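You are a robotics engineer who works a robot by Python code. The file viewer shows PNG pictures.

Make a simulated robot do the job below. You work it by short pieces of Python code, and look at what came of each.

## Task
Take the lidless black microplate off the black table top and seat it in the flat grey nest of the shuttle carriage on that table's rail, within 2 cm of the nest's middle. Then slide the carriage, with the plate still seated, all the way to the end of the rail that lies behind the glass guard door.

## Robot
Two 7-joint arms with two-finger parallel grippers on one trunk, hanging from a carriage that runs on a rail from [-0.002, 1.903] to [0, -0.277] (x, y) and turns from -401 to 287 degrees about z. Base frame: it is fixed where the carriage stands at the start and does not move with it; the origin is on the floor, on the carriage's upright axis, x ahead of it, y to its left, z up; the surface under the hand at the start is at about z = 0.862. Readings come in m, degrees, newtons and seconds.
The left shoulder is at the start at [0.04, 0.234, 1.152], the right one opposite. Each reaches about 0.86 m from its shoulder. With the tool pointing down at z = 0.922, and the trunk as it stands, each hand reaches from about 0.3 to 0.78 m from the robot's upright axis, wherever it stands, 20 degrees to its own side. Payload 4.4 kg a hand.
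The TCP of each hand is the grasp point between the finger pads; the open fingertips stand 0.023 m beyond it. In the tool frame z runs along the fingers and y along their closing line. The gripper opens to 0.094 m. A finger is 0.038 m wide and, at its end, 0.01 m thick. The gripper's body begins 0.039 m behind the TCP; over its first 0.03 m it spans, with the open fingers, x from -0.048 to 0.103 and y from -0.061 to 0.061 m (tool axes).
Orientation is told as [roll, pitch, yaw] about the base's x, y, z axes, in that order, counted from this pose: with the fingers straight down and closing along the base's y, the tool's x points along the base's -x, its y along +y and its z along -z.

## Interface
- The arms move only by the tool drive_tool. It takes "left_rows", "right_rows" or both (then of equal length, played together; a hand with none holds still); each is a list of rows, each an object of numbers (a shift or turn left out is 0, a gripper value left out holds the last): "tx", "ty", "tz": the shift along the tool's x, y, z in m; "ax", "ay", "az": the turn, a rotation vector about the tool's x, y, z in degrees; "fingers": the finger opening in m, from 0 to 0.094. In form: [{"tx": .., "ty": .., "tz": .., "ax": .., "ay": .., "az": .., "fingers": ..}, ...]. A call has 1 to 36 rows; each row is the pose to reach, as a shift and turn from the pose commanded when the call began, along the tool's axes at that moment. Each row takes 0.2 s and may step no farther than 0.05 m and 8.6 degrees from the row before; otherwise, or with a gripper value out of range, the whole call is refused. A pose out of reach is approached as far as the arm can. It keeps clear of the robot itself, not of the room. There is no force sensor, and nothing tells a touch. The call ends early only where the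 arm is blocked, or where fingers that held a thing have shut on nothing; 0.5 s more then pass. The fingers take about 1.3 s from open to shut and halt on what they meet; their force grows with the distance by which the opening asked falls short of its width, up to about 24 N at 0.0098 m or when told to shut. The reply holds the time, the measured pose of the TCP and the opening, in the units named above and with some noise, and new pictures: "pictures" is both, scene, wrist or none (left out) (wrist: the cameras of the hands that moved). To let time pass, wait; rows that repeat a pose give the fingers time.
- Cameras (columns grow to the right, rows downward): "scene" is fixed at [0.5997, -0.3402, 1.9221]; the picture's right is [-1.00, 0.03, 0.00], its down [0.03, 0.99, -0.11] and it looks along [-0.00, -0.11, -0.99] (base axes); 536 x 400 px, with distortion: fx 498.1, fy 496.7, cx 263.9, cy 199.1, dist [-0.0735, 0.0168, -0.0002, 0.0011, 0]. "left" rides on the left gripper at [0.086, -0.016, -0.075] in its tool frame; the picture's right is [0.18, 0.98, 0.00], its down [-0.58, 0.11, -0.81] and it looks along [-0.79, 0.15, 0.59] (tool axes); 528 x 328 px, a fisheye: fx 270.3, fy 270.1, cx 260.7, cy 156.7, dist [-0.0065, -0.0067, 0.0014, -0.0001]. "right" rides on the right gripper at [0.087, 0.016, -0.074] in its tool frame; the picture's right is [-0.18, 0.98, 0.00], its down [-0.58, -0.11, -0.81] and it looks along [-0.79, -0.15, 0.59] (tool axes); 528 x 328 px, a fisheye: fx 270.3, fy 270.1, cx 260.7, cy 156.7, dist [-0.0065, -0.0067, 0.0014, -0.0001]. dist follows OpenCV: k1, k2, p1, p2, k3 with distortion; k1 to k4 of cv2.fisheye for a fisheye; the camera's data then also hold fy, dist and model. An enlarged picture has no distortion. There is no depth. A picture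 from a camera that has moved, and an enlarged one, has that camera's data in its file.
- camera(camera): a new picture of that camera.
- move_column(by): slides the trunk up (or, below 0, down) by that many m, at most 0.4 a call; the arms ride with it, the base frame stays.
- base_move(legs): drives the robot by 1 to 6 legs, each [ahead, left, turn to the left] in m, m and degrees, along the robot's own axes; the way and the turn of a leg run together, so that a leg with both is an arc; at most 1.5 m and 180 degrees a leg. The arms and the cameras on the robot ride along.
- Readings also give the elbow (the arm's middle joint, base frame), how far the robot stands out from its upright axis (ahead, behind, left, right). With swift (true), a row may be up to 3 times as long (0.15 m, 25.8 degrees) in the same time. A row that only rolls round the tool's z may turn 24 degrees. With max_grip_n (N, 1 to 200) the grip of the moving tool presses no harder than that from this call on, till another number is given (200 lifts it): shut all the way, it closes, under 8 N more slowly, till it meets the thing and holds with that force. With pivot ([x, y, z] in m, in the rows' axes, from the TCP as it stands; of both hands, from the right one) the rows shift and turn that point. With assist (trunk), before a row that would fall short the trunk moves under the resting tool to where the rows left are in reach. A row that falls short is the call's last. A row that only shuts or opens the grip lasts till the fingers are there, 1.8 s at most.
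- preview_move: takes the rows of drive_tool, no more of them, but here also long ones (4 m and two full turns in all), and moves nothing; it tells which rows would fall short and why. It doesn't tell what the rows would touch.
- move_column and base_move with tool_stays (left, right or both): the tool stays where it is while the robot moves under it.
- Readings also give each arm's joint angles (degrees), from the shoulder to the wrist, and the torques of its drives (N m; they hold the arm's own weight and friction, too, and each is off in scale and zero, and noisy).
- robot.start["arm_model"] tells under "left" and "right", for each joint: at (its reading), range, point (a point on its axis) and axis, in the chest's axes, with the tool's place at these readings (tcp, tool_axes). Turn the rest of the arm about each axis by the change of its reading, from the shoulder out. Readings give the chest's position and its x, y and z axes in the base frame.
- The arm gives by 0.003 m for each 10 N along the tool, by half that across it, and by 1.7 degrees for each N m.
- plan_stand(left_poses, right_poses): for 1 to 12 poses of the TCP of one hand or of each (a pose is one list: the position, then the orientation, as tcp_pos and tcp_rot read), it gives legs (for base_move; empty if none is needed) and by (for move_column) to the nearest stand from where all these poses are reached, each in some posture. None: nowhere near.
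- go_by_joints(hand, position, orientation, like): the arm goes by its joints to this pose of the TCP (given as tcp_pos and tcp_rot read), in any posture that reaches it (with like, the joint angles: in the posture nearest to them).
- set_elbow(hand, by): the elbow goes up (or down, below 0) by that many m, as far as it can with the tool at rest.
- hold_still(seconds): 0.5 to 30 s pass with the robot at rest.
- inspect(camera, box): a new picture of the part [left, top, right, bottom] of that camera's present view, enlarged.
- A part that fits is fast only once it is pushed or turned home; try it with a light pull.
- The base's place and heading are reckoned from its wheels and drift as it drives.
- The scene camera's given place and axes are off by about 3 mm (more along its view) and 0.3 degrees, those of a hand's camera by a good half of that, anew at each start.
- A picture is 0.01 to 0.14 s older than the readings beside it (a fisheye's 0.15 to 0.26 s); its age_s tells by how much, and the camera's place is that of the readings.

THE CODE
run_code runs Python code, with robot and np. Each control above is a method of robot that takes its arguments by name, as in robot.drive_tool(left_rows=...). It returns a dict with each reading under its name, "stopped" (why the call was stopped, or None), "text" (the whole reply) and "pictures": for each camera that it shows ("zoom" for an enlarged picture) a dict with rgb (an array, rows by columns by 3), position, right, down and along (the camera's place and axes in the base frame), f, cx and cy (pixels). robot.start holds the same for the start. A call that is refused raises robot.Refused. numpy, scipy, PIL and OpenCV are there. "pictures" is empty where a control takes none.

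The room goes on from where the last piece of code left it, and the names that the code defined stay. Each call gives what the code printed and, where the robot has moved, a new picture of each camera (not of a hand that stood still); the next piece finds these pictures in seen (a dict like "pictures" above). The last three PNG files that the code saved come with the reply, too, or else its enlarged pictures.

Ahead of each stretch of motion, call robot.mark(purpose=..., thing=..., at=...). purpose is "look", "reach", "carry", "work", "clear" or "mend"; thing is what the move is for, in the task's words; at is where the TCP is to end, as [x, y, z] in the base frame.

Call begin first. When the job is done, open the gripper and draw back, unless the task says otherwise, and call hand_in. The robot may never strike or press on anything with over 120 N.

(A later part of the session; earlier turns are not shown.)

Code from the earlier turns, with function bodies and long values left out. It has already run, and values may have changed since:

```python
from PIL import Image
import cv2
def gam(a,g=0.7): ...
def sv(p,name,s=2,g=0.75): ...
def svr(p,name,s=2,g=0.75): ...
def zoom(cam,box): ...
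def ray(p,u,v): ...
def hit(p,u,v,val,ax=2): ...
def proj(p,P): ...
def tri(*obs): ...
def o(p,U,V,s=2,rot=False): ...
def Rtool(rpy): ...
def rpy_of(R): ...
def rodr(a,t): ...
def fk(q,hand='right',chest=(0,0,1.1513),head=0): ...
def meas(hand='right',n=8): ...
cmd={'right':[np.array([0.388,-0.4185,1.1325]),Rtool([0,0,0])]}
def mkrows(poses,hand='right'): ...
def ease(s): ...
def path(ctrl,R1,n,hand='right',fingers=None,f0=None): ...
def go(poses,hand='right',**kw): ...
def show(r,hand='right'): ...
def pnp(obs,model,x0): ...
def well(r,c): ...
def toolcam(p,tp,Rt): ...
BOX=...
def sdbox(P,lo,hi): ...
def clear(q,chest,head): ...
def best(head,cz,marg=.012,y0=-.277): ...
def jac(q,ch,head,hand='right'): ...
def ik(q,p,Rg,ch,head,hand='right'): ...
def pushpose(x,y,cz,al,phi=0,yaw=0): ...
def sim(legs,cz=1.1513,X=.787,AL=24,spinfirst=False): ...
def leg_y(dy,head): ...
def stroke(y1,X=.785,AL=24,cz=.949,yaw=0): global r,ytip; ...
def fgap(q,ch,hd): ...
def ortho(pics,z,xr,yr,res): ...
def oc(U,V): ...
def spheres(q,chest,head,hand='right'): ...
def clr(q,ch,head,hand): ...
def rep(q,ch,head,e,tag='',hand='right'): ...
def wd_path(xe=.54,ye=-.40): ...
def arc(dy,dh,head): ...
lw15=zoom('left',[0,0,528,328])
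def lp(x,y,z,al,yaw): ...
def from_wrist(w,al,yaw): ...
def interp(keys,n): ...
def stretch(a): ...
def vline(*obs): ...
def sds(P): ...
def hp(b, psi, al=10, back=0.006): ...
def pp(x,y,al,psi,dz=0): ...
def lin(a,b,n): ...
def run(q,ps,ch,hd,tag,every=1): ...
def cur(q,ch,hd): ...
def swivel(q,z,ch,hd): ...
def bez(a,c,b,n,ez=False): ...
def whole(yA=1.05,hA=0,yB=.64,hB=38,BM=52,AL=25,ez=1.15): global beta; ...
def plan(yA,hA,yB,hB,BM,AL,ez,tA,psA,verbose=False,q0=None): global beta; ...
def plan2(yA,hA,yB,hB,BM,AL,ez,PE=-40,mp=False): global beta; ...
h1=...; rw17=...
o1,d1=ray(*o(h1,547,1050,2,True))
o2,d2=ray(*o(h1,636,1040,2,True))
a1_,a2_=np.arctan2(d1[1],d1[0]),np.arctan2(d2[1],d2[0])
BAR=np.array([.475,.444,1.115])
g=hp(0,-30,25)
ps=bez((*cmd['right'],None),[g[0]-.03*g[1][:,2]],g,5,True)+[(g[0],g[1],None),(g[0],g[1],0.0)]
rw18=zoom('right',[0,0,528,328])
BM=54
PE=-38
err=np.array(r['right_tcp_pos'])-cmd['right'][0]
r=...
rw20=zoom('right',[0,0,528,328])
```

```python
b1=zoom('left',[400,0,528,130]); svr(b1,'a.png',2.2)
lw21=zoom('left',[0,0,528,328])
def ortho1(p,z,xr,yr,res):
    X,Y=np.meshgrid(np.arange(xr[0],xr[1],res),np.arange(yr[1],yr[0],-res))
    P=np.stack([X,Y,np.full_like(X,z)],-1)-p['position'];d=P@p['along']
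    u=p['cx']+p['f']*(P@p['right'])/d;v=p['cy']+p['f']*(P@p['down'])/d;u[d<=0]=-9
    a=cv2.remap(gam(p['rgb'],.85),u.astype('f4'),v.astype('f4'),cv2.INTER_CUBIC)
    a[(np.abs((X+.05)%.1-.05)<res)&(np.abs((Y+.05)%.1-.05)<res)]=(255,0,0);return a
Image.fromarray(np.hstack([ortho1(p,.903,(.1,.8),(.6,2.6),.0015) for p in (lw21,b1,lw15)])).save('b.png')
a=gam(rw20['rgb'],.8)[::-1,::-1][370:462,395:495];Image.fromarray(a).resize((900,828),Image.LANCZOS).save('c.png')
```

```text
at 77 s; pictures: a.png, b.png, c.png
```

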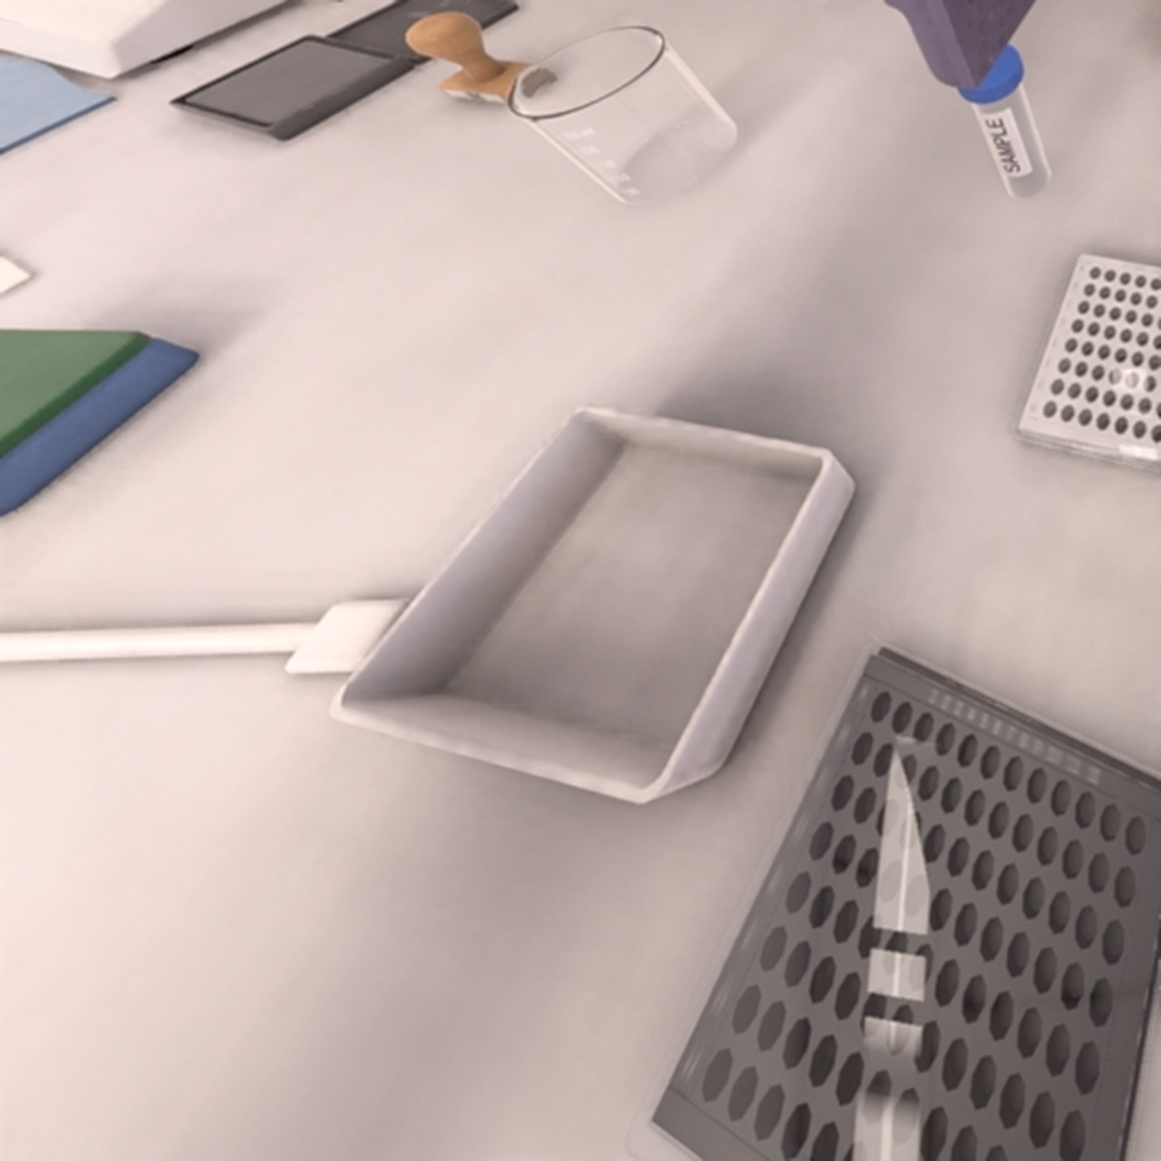

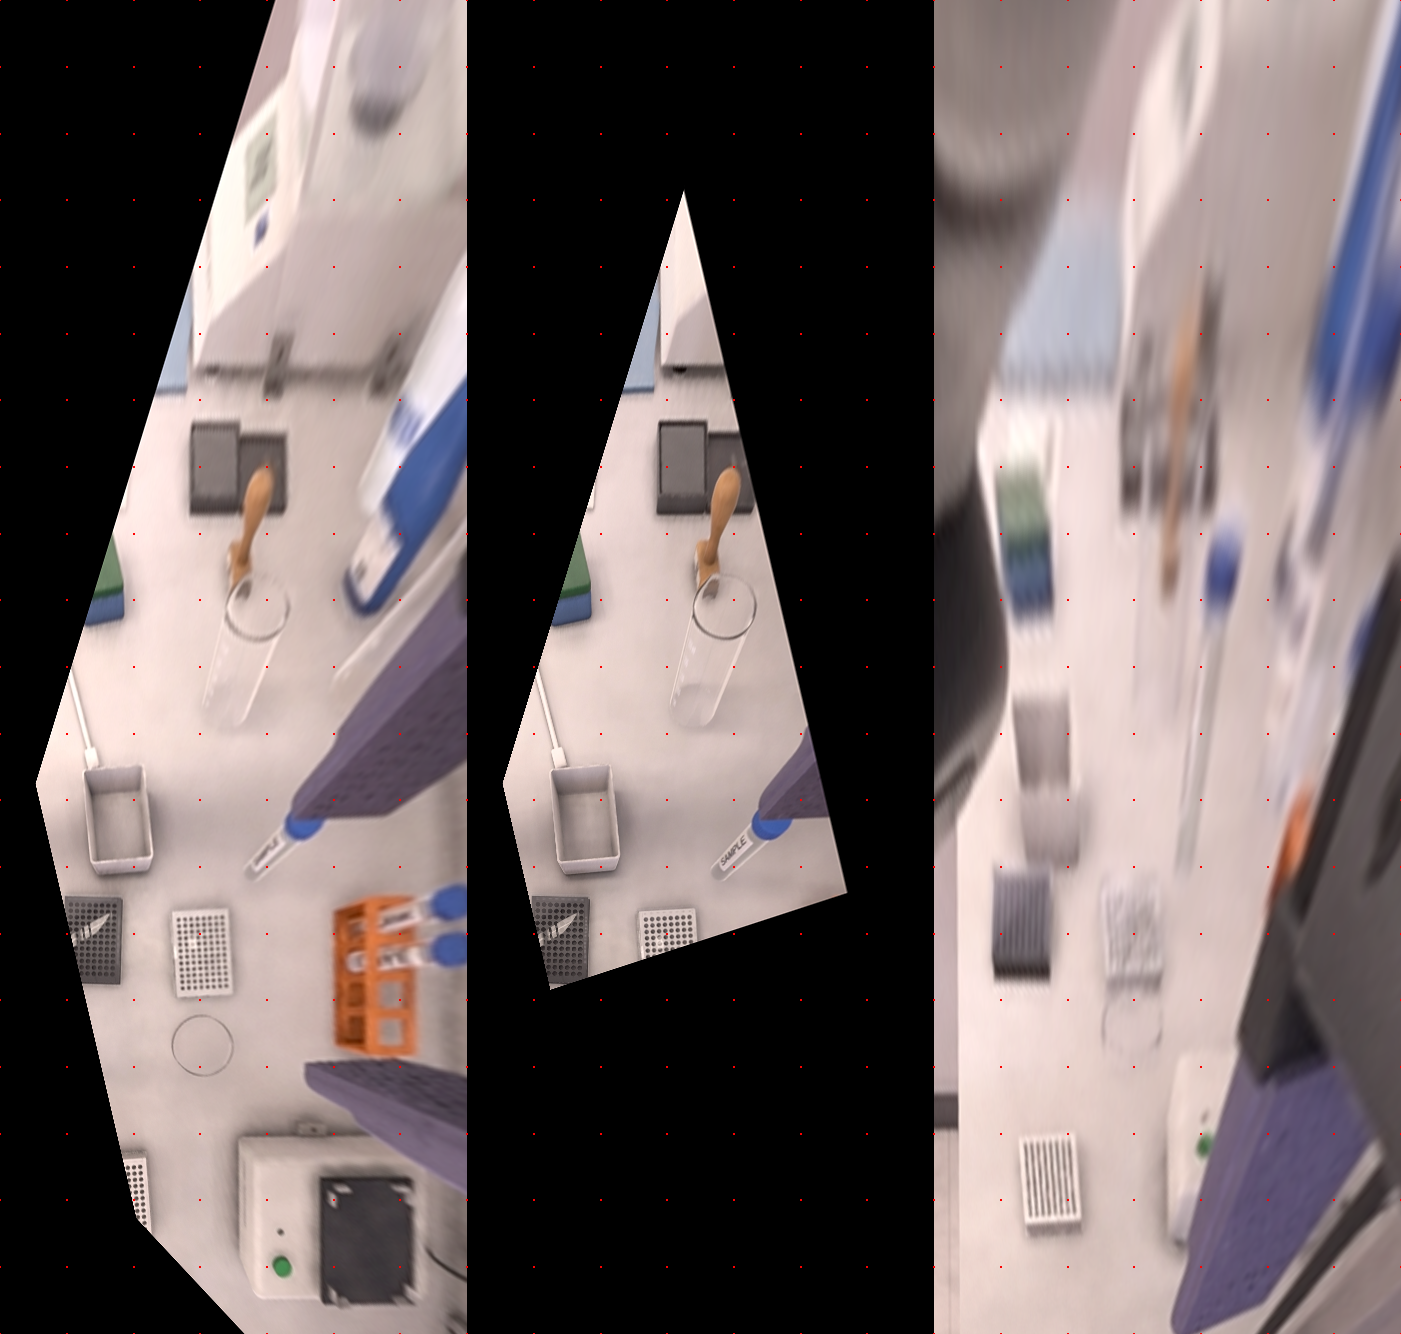

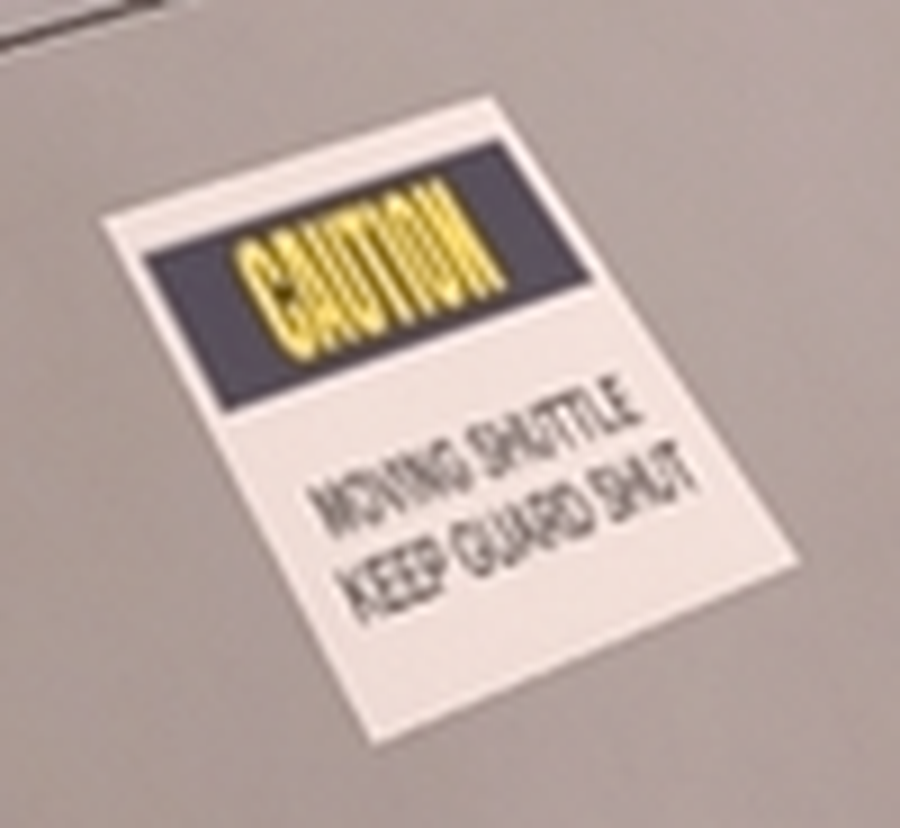

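```python
robot.mark(purpose='mend',thing='glass guard door, shut it again as its sign demands',at=[float(v) for v in hp(0,-30,25)[0]])
bs=[25+(-.35-25)*ease(i/12) for i in range(1,13)]
r=go([hp(b,-30+(PE+30)*b/BM,25) for b in bs]);print(np.array(r['right_tcp_pos'])-cmd['right'][0])
rw22=zoom('right',[0,0,528,328])
Image.fromarray(np.hstack([gam(p['rgb'],.8)[::-1,::-1][230:528,120:320] for p in (rw18,rw22)])).resize((1400,1043),Image.LANCZOS).save('a.png')
```

```text
stopped: None t 79.6
  right_tcp_pos [0.4711, 0.447, 1.1174]
  right_tcp_rot [-0.6, -64.9, -29.8]
  right_width 0.0141
  right_joint angles [83.4, 101.3, -78.4, 110.0, 41.0, -50.1, 59.8]
  right_joint torques [6.38, 0.45, 10.03, -0.2, -0.73, 1.53, -0.04]
  right_elbow [0.0213, 0.4897, 1.1636]
  robot x, y, heading [-0.0019, 1.095, 2.3]
  chest position [-0.0027, 1.096, 1.1511]
[-0.0029  0.     -0.0001]
at 80 s; pictures: scene, right, a.png
```

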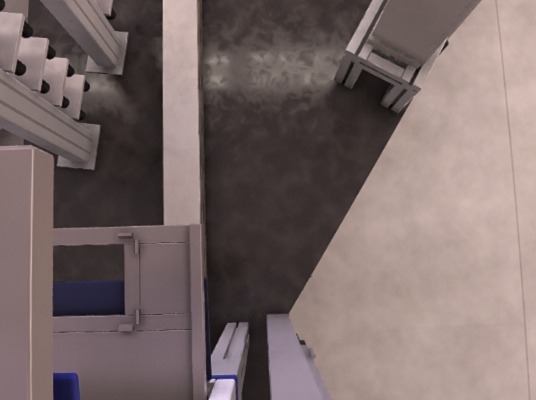

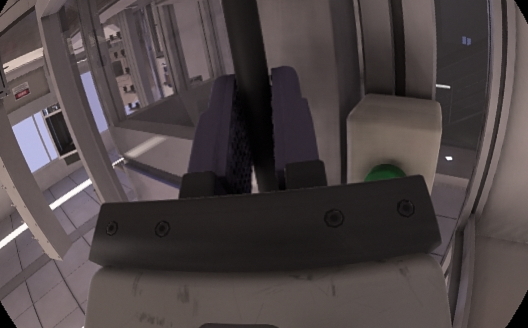

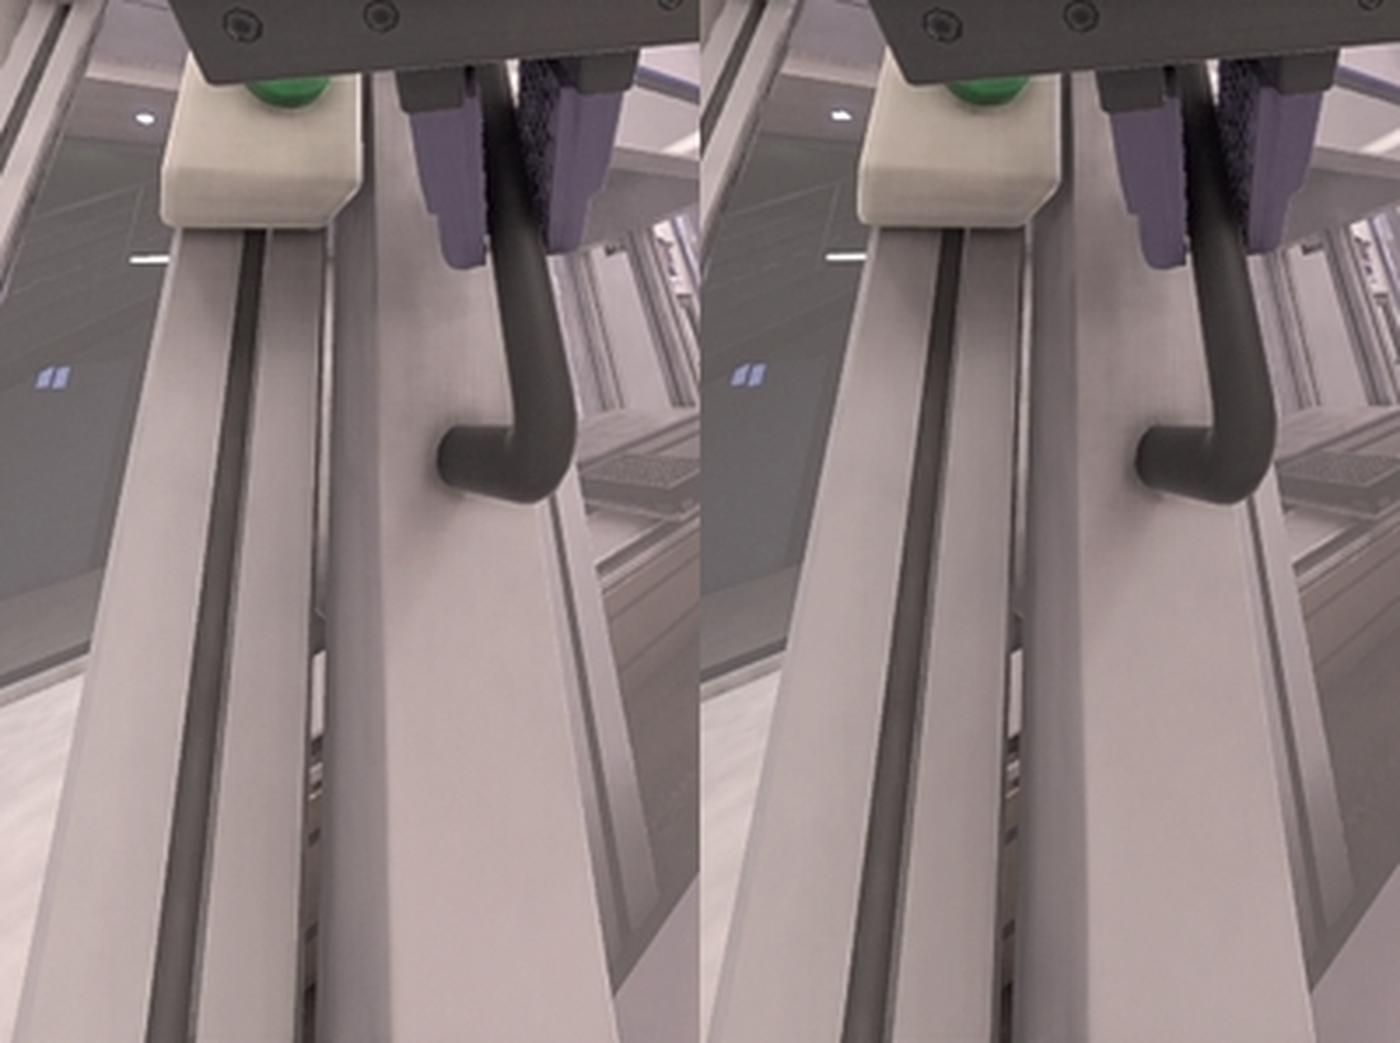

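```python
robot.mark(purpose='clear',thing='handle of the glass guard door',at=[float(v) for v in hp(0,-30,25,.09)[0]])
g=hp(-.08,-30,25)
r=go([g,(g[0],g[1],0.036)])
cmd['left']=[np.array(r['left_tcp_pos']),Rtool(r['left_tcp_rot'])]
psr=bez((*cmd['right'],None),[],hp(0,-30,25,.09),8,True)
psl=bez((*cmd['left'],None),[],(cmd['left'][0]+[-.02,.02,0],Rtool([0,0,62]),None),8,True)
print(robot.preview_move(left_rows=mkrows(psl,'left'),right_rows=mkrows(psr))['text'])
r=robot.drive_tool(left_rows=mkrows(psl,'left'),right_rows=mkrows(psr));cmd['left']=list(psl[-1][:2]);cmd['right']=list(psr[-1][:2]);show(r);show(r,'left')
lw23=zoom('left',[0,0,528,328]); svr(lw23,'a.png',2.2)
L=robot.camera(camera='left')['pictures']['left'];uv=proj(L,[[.27,1.38,.9],[.14,1.45,.9],[.14,1.85,.9],[.32,1.8,.9]]);print(uv)
bx=[*np.maximum(uv.min(0),0),*np.minimum(uv.max(0),[528,328])]
b2=zoom('left',[float(v) for v in bx]); svr(b2,'b.png',2.2)
rw23=zoom('right',[0,0,528,328]); svr(rw23,'c.png',2.2)
```

```text
stopped: None t 80.7
  right_tcp_pos [0.4724, 0.4486, 1.1179]
  right_tcp_rot [-0.6, -65.0, -29.3]
  right_width 0.0358
  right_joint angles [83.2, 101.6, -78.4, 110.2, 41.4, -49.6, 59.4]
  right_joint torques [5.68, 3.3, 9.42, -1.05, -0.6, 0.68, -0.07]
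  right_elbow [0.021, 0.4895, 1.1607]
  robot x, y, heading [-0.0019, 1.0949, 2.3]
  chest position [-0.0013, 1.0952, 1.1501]
every row is in reach
stopped: None t 82.8
  right_tcp_pos [0.4056, 0.4857, 1.154]
  right_tcp_rot [-0.6, -65.0, -29.3]
  right_width 0.0358
  right_joint angles [86.8, 110.5, -74.6, 123.7, 46.4, -57.0, 58.1]
  right_joint torques [2.0, 1.94, 8.38, -2.06, -0.74, 0.68, -0.09]
  right_elbow [-0.0381, 0.497, 1.1627]
  robot x, y, heading [-0.0019, 1.0949, 2.3]
  chest position [-0.0015, 1.0943, 1.1484]
stopped: None t 82.8
  left_tcp_pos [0.3638, 1.1557, 1.1897]
  left_tcp_rot [0.1, -0.1, 62.3]
  left_width 0.0939
  left_joint angles [115.5, 25.7, -82.9, 115.5, 118.7, -95.9, 152.5]
  left_joint torques [17.5, 2.12, 9.89, -5.17, -0.05, -0.02, 0.01]
  left_elbow [0.3372, 1.4771, 1.3024]
  robot x, y, heading [-0.0019, 1.0949, 2.3]
  chest position [-0.0015, 1.0943, 1.1484]
[[350.7883  80.4642]
 [414.3454  97.7223]
 [394.6604 191.7612]
 [339.1228 194.8944]]
at 83 s; pictures: scene, right, left, a.png, b.png, c.png
```

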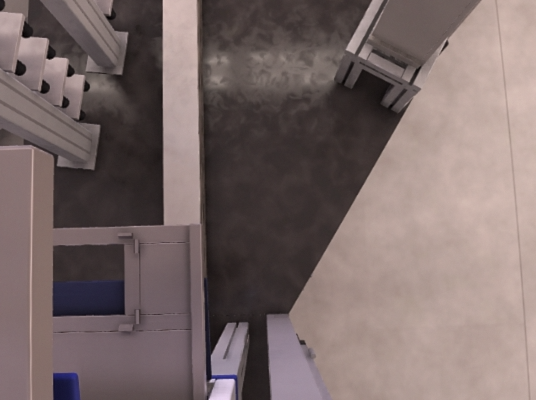

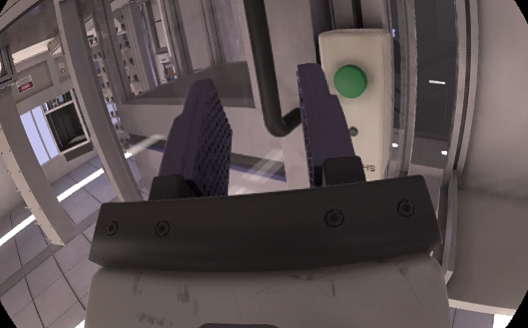

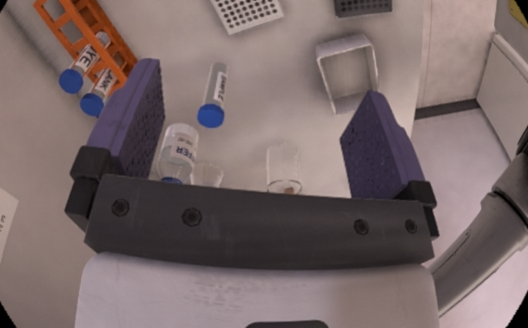

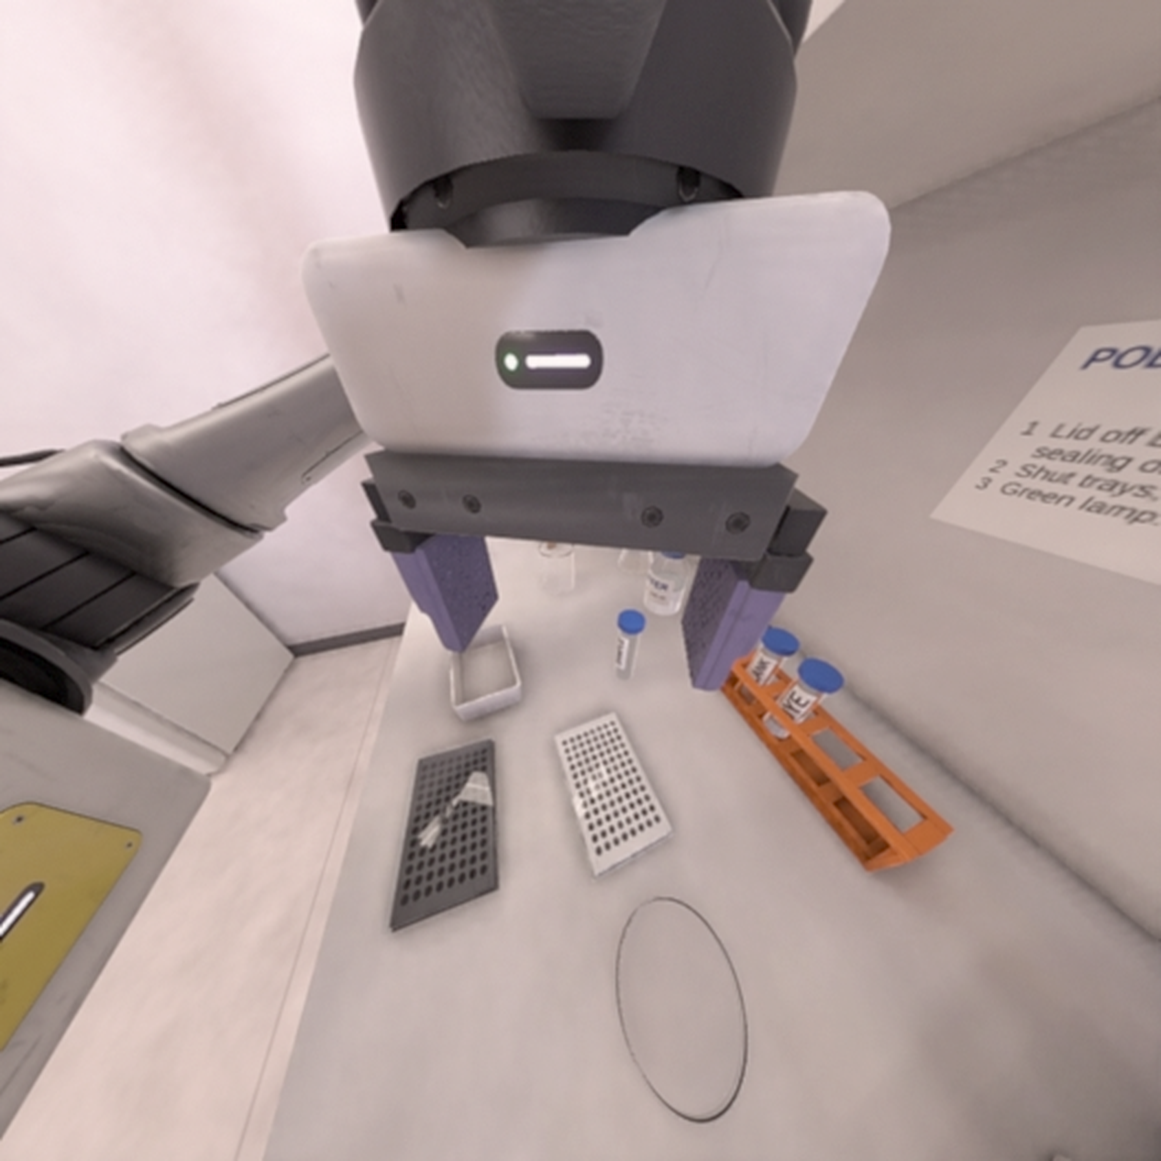

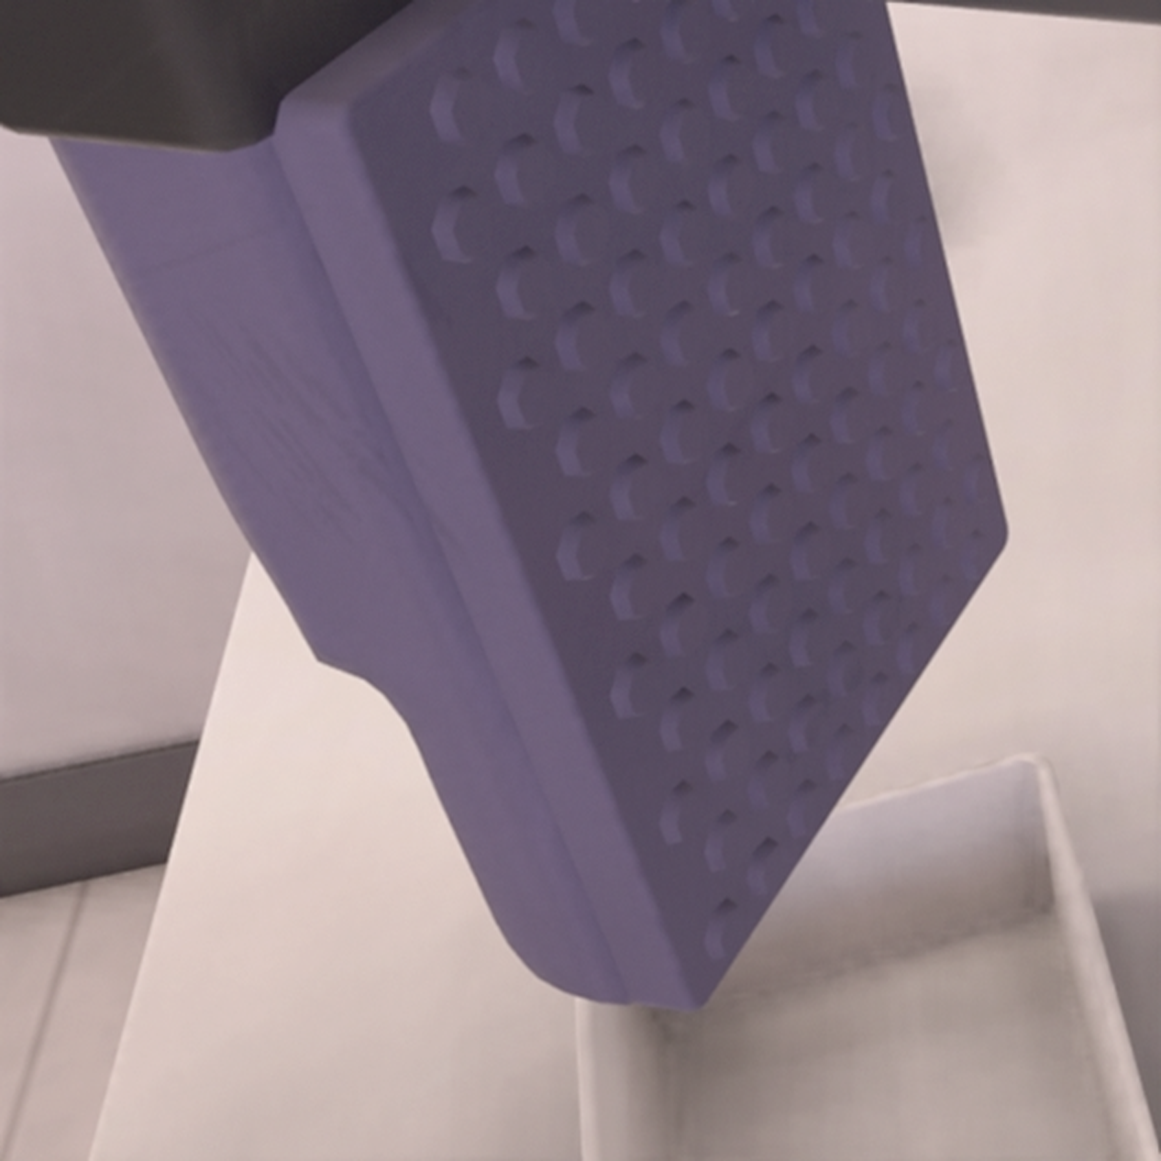

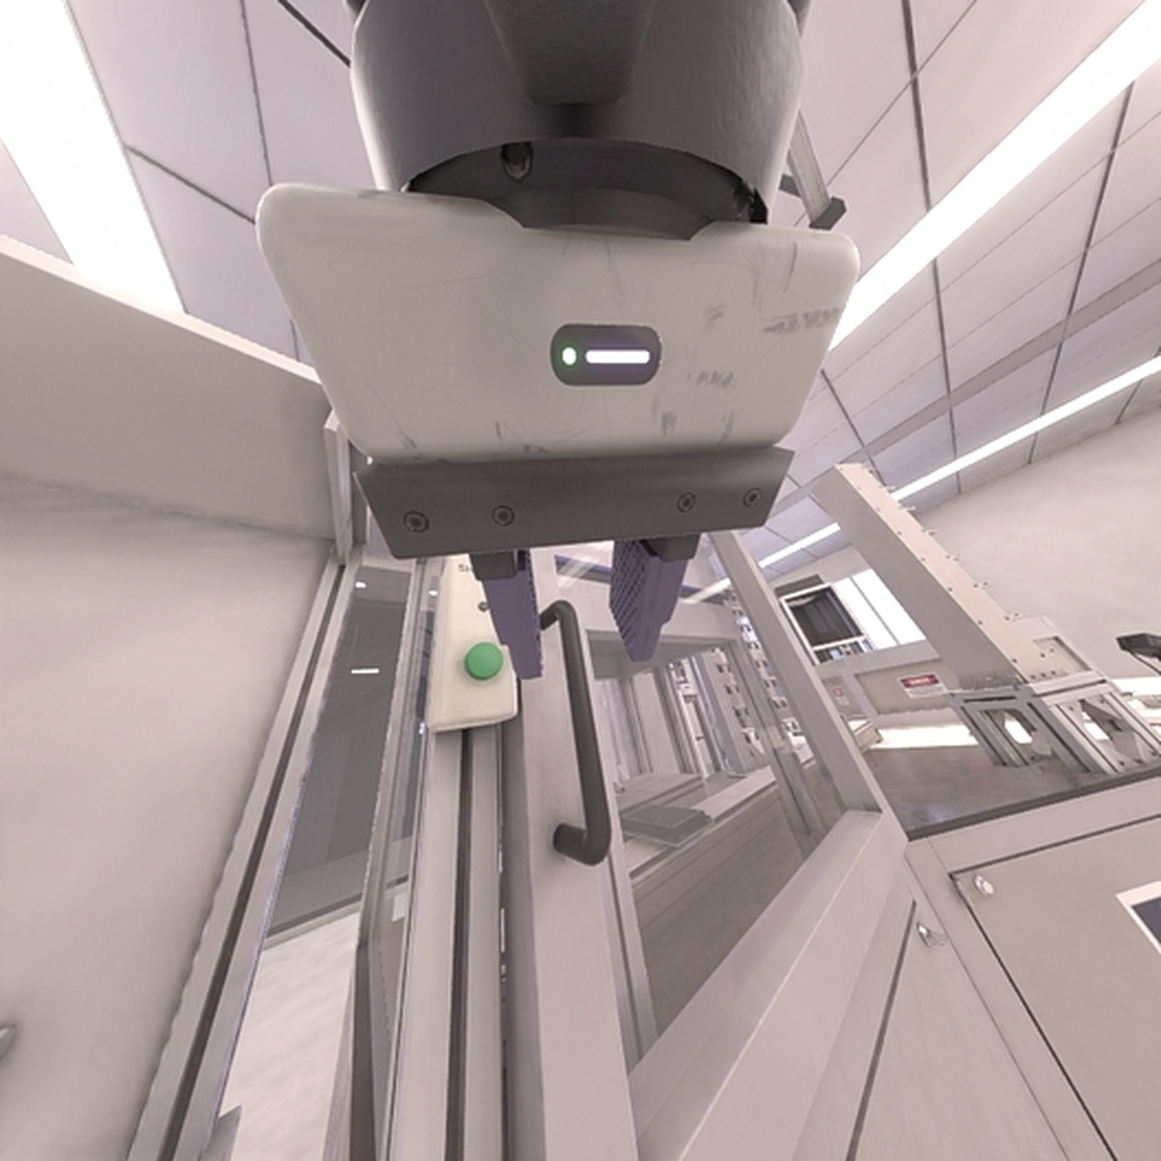

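```python
robot.mark(purpose='look',thing='white scraper on the bench, as a push rod for the shuttle carriage',at=[0.36,1.157,1.19])
r=go(bez((*cmd['left'],None),[],(cmd['left'][0],Rtool([0,0,32]),None),4),'left')
lw24=zoom('left',[0,0,528,328]); svr(lw24,'a.png',2.2)
L=robot.camera(camera='left')['pictures']['left'];uv=proj(L,[[.27,1.38,.9],[.16,1.45,.9],[.16,1.85,.9],[.32,1.8,.9]]);print(uv)
bx=[*np.maximum(uv.min(0),0),*np.minimum(uv.max(0),[528,328])]
b2=zoom('left',[float(v) for v in bx]); svr(b2,'b.png',2.2,1.3)
Image.fromarray(ortho1(b2,.903,(.1,.45),(1.3,2.0),.0007)).save('c.png')
```

```text
stopped: None t 84.0
  left_tcp_pos [0.3639, 1.156, 1.1898]
  left_tcp_rot [0.0, 0.1, 31.8]
  left_width 0.0939
  left_joint angles [111.7, 25.2, -78.7, 115.7, 116.9, -99.1, 124.0]
  left_joint torques [17.15, 0.52, 10.32, -4.03, -0.06, -0.09, 0.2]
  left_elbow [0.3474, 1.4772, 1.2866]
  robot x, y, heading [-0.0019, 1.0949, 2.3]
  chest position [-0.0004, 1.095, 1.1509]
[[405.0178  33.1582]
 [467.9463  30.5563]
 [494.5429 136.1952]
 [446.3051 154.1046]]
at 84 s; pictures: scene, left, a.png, b.png, c.png
```

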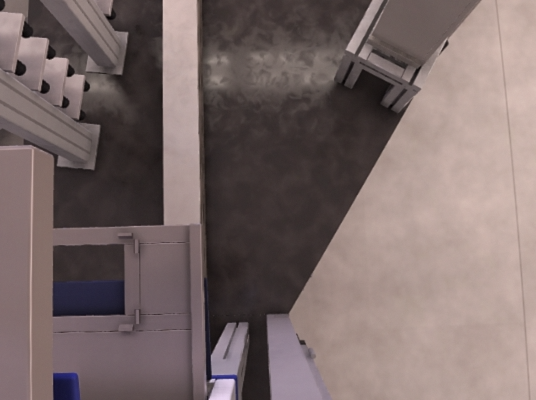

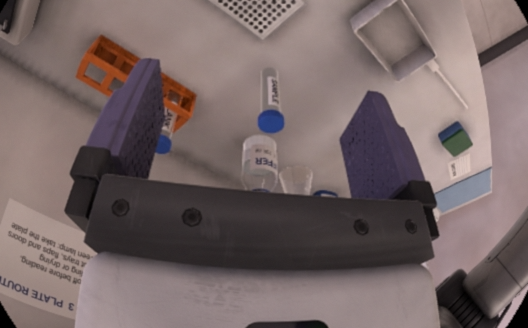

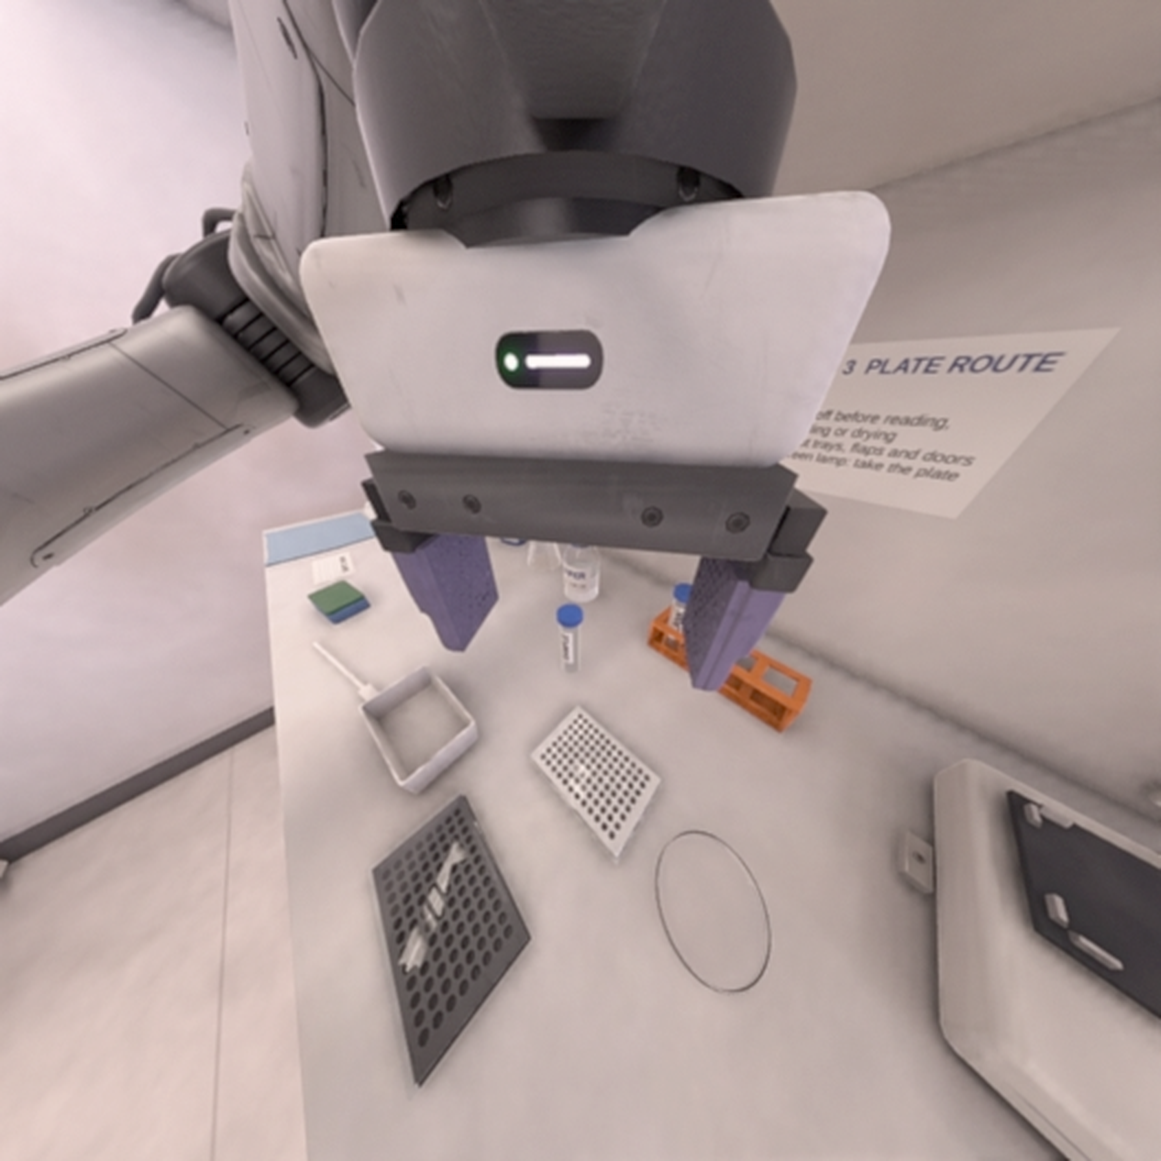

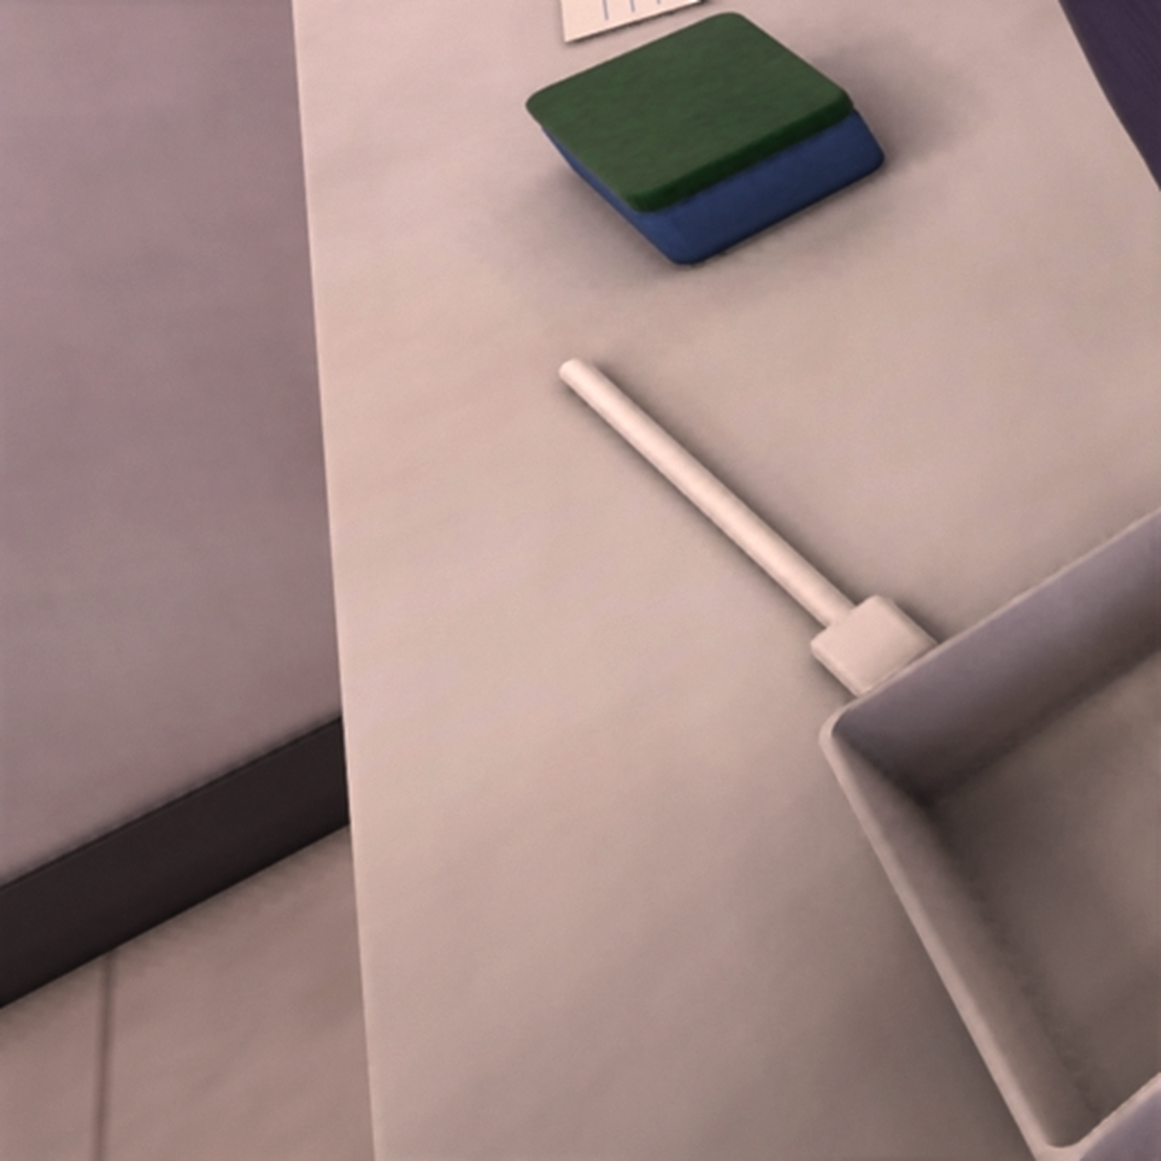

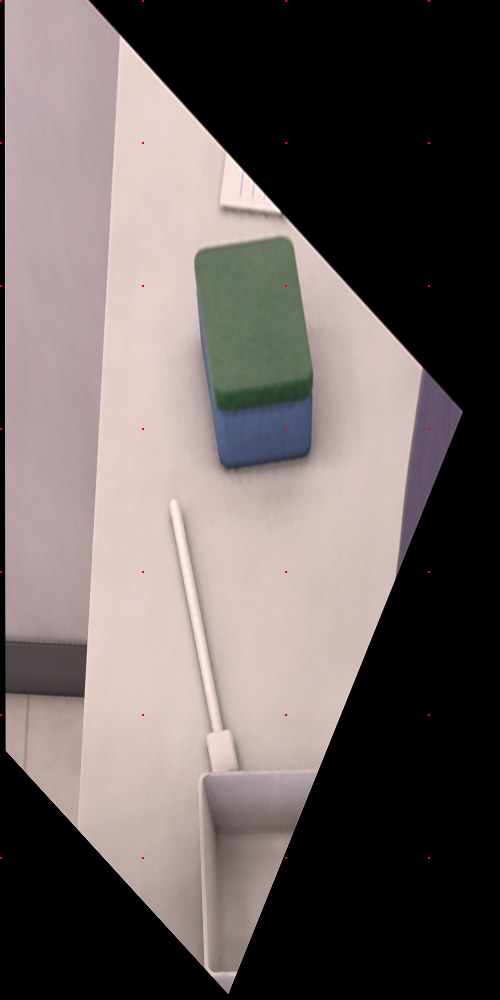

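```python
e_a=hit(*o(b1,0,647,2.2,True),.9035);e_b=hit(*o(b1,308,637,2.2,True),.9035);d=(e_a-e_b)/np.linalg.norm(e_a-e_b)
f_a=hit(*o(b2,568,367,2.2,True),.9035);f_b=hit(*o(b2,843,615,2.2,True),.9035);print(e_a,e_b,f_a,f_b,np.linalg.norm(f_a-f_b),np.degrees(np.arctan2(d[1],d[0])))
G=e_b+.055*d;print('grip',G,'end',e_b+np.linalg.norm(f_a-f_b)*d)
A=np.array([0,1.095,1.151]);hA=2.44;beta=0
BOX['shelf']=([.52,.6,1.33],[.8,2,1.45])
def runl(q,ps,ch,hd,tag,every=1):
    for i,(p,R,_) in enumerate(ps):
        q,e=ik(q,p,R,ch,hd,'left')
        if (i+1)%every==0 or i==len(ps)-1 or e>.002: rep(q,ch,hd,e,tag,'left')
    return q
Rp=Rtool([0,0,-77]);pk=(np.array([G[0],G[1],.96]),Rp,None)
ps=bez((*cmd['left'],None),[[.36,1.42,1.15],[G[0],G[1],1.08]],pk,18,True)
q=runl(np.array(r['left_joint angles']),ps,A,hA,'pick',3)
HO=(np.array([.37,1.07,1.09]),Rtool([0,0,60]),None)
q=runl(q,bez(pk,[[G[0],G[1],1.12],[.36,1.42,1.12]],HO,20,True),A,hA,'ho',4)
dr=np.array([np.cos(np.radians(60)),np.sin(np.radians(60)),0]);end=HO[0]-[0,0,.0205]-.11*dr
rh=pushpose(*(end+.016*dr),0,90,-30)
for q0 in([80,50,-80,120,0,30,-90],[60,30,-50,120,0,30,-90]):
    qq,e=ik(q0,*rh[:2],A,hA);rep(qq,A,hA,e,'right at handover')
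```

```text
[0.2041 1.5928 0.9035] [0.2335 1.4774 0.9035] [0.221  1.647  0.9035] [0.2527 1.4882 0.9035] 0.16186980508086596 104.29528714048293
grip [0.2199 1.5307 0.9035] end [0.1935 1.6343 0.9035]
pick [ 108   34  -75  122  116 -102  104] e0.000 elb [0.332 1.527 1.259] wr [0.359 1.212 1.342] [('shelf', 0.109), ('bench', 0.206), ('reader', 0.274)]
pick [ 101   55  -70  131  115 -107   75] e0.000 elb [0.252 1.629 1.209] wr [0.337 1.331 1.314] [('shelf', 0.131), ('bench', 0.193), ('reader', 0.356)]
pick [  93   79  -68  139  110 -106   38] e0.000 elb [0.111 1.697 1.168] wr [0.29  1.442 1.267] [('bench', 0.152), ('shelf', 0.186), ('upright', 0.417)]
pick [ 87  99 -74 144 100 -97   2] e0.000 elb [-0.014  1.704  1.161] wr [0.243 1.508 1.206] [('bench', 0.091), ('shelf', 0.251), ('upright', 0.465)]
pick [ 85 103 -78 144  97 -93  -7] e0.004 elb [-0.038  1.7    1.163] wr [0.234 1.52  1.185] [('bench', 0.07), ('shelf', 0.269), ('upright', 0.473)]
pick [ 83 105 -81 144  93 -90 -16] e0.010 elb [-0.052  1.697  1.164] wr [0.228 1.528 1.165] [('bench', 0.05), ('shelf', 0.284), ('upright', 0.477)]
pick [ 81 106 -84 144  90 -87 -23] e0.012 elb [-0.059  1.696  1.165] wr [0.224 1.532 1.148] [('bench', 0.033), ('shelf', 0.296), ('upright', 0.479)]
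pick [ 80 106 -86 144  87 -85 -29] e0.011 elb [-0.06   1.695  1.166] wr [0.222 1.533 1.134] [('bench', 0.019), ('shelf', 0.305), ('upright', 0.48)]
pick [ 79 106 -87 144  86 -83 -35] e0.009 elb [-0.059  1.695  1.166] wr [0.221 1.533 1.125] [('bench', 0.01), ('shelf', 0.31), ('upright', 0.48)]
pick [ 79 106 -88 144  85 -83 -41] e0.008 elb [-0.059  1.696  1.166] wr [0.221 1.533 1.122] [('bench', 0.007), ('shelf', 0.312), ('upright', 0.48)]
ho [ 79 106 -87 144  86 -83 -34] e0.009 elb [-0.059  1.695  1.166] wr [0.221 1.533 1.125] [('bench', 0.01), ('shelf', 0.31), ('upright', 0.48)]
ho [ 80 106 -86 144  87 -85 -27] e0.011 elb [-0.06   1.695  1.166] wr [0.222 1.534 1.135] [('bench', 0.02), ('shelf', 0.304), ('upright', 0.48)]
ho [ 82 106 -84 144  90 -87 -20] e0.013 elb [-0.06   1.695  1.165] wr [0.223 1.533 1.149] [('bench', 0.034), ('shelf', 0.295), ('upright', 0.48)]
ho [ 83 106 -81 144  93 -90 -13] e0.011 elb [-0.055  1.697  1.165] wr [0.226 1.53  1.167] [('bench', 0.052), ('shelf', 0.284), ('upright', 0.48)]
ho [ 85 104 -77 144  97 -93  -4] e0.004 elb [-0.045  1.699  1.163] wr [0.23  1.523 1.186] [('bench', 0.071), ('shelf', 0.272), ('upright', 0.478)]
ho [  89   92  -69  142  106 -102   28] e0.000 elb [0.033 1.706 1.162] wr [0.26  1.484 1.237] [('bench', 0.122), ('shelf', 0.224), ('upright', 0.447)]
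ho [  95   61  -70  137  109 -104   82] e0.000 elb [0.22  1.654 1.178] wr [0.323 1.356 1.267] [('bench', 0.152), ('shelf', 0.155), ('reader', 0.355)]
ho [ 98  28 -79 124 105 -98 128] e0.000 elb [0.364 1.494 1.207] wr [0.363 1.172 1.26 ] [('shelf', 0.12), ('bench', 0.145), ('reader', 0.195)]
ho [101  12 -83 113 103 -94 159] e0.000 elb [0.393 1.395 1.223] wr [0.37  1.07  1.252] [('shelf', 0.108), ('reader', 0.114), ('bench', 0.137)]
right at handover [ 37  80 -60 144 -26 -19 -87] e0.288 elb [0.131 0.501 1.09 ] wr [0.293 0.781 1.039] [('reader', 0.018), ('bench', 0.047), ('shelf', 0.241)]
right at handover [ 31  80 -54 144 -23 -18 -91] e0.288 elb [0.128 0.501 1.082] wr [0.293 0.781 1.038] [('reader', 0.017), ('bench', 0.046), ('shelf', 0.241)]
at 84 s; pictures: none, as the robot has not moved
```

```python
robot.mark(purpose='reach',thing='white scraper, as a push rod for the shuttle carriage',at=[0.22,1.531,0.924])
A=np.array([0,.975,1.151]);hA=-1.5
rep(r['right_joint angles'],A,hA,0,'right');rep(r['right_joint angles'],(0,1.04,1.151),.6,0,'right')
r=robot.base_move(legs=[arc(-.12,-4,2.3)]);show(r,'left')
A=np.array(r['chest position']);hA=np.degrees(np.arctan2(r['chest axes'][0][1],r['chest axes'][0][0]))
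cmd['left']=[np.array(r['left_tcp_pos']),Rtool(r['left_tcp_rot'])];cmd['right']=[np.array(r['right_tcp_pos']),Rtool(r['right_tcp_rot'])]
Rp=Rtool([0,0,104]);pk=(np.array([G[0],G[1],.975]),Rp,None)
ps=[(p,R,.03) for p,R,_ in bez((*cmd['left'],None),[[.34,1.36,1.15],[G[0],G[1],1.09]],pk,18,True)]
q=runl(np.array(r['left_joint angles']),ps,A,hA,'pick',3)
pv=robot.preview_move(left_rows=mkrows(ps,'left'))['text'];print(pv,max(np.linalg.norm(a[0]-b[0]) for a,b in zip(ps,ps[1:])))
```

```text
right [ 87 110 -75 124  46 -57  58] e0.000 elb [-0.078  0.381  1.165] wr [0.242 0.421 1.223] [('handle', 0.108), ('door', 0.129), ('button', 0.155)]
right [ 87 110 -75 124  46 -57  58] e0.000 elb [-0.056  0.444  1.165] wr [0.262 0.495 1.223] [('handle', 0.06), ('door', 0.106), ('button', 0.109)]
stopped: None t 85.5
  left_tcp_pos [0.3652, 1.0125, 1.189]
  left_tcp_rot [0.0, 0.1, 28.2]
  left_width 0.0939
  left_joint angles [111.7, 25.2, -78.8, 115.7, 116.9, -99.0, 124.3]
  left_joint torques [18.31, 1.75, 10.02, -4.83, -0.08, -0.02, 0.12]
  left_elbow [0.3737, 1.3343, 1.2851]
  robot x, y, heading [-0.0001, 0.9769, -1.4]
  chest position [-0.0017, 0.9765, 1.1509]
pick [112  38 -80 124 118 -99 132] e0.000 elb [0.339 1.406 1.275] wr [0.358 1.087 1.342] [('shelf', 0.11), ('reader', 0.2), ('bench', 0.21)]
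pick [ 111   67  -79  134  117 -105  127] e0.000 elb [0.215 1.538 1.219] wr [0.33  1.247 1.316] [('shelf', 0.138), ('bench', 0.197), ('reader', 0.291)]
pick [ 108   97  -81  135  108 -110  109] e0.000 elb [0.041 1.585 1.152] wr [0.283 1.402 1.272] [('bench', 0.157), ('shelf', 0.192), ('reader', 0.387)]
pick [ 105  114  -87  130   96 -106   98] e0.000 elb [-0.064  1.568  1.121] wr [0.24  1.496 1.216] [('bench', 0.101), ('shelf', 0.25), ('reader', 0.45)]
pick [103 120 -95 128  89 -99 102] e0.000 elb [-0.1    1.554  1.113] wr [0.222 1.528 1.162] [('bench', 0.047), ('shelf', 0.29), ('reader', 0.467)]
pick [102 120 -99 128  86 -95 113] e0.000 elb [-0.105  1.552  1.111] wr [0.22  1.531 1.137] [('bench', 0.022), ('shelf', 0.305), ('reader', 0.465)]
every row is in reach 0.05915157168462283
at 86 s; pictures: scene, right, left
```

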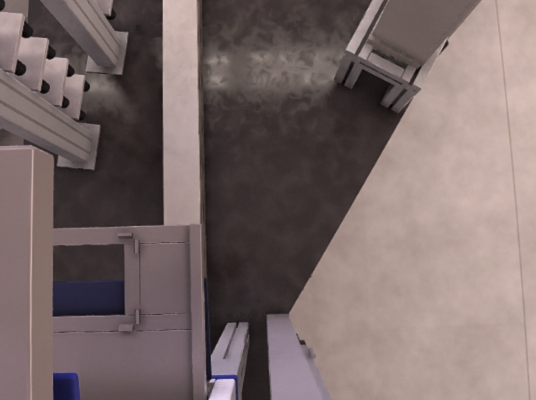

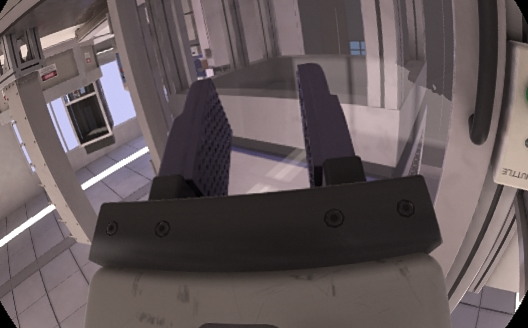

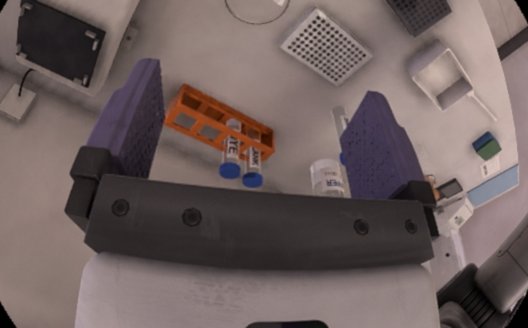

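```python
ps=[(p,R,.03) for p,R,_ in bez((*cmd['left'],None),[[.34,1.36,1.15],[G[0],G[1],1.09]],pk,23,True)]
r=go(ps,'left')
b3=zoom('left',[130,0,400,190]); svr(b3,'a.png',2,1.4)
lw25=zoom('left',[0,0,528,328]); svr(lw25,'b.png',2.2,1.2)
```

```text
stopped: None t 90.4
  left_tcp_pos [0.2227, 1.5313, 0.9759]
  left_tcp_rot [0.1, 0.0, 103.9]
  left_width 0.0303
  left_joint angles [89.0, 119.4, -91.8, 127.6, 88.7, -87.7, 113.6]
  left_joint torques [0.77, 1.9, 10.53, -1.35, -0.03, 0.05, 0.14]
  left_elbow [-0.1016, 1.5544, 1.154]
  robot x, y, heading [-0.0001, 0.9764, -1.4]
  chest position [-0.0015, 0.9767, 1.1508]
at 90 s; pictures: scene, left, a.png, b.png
```

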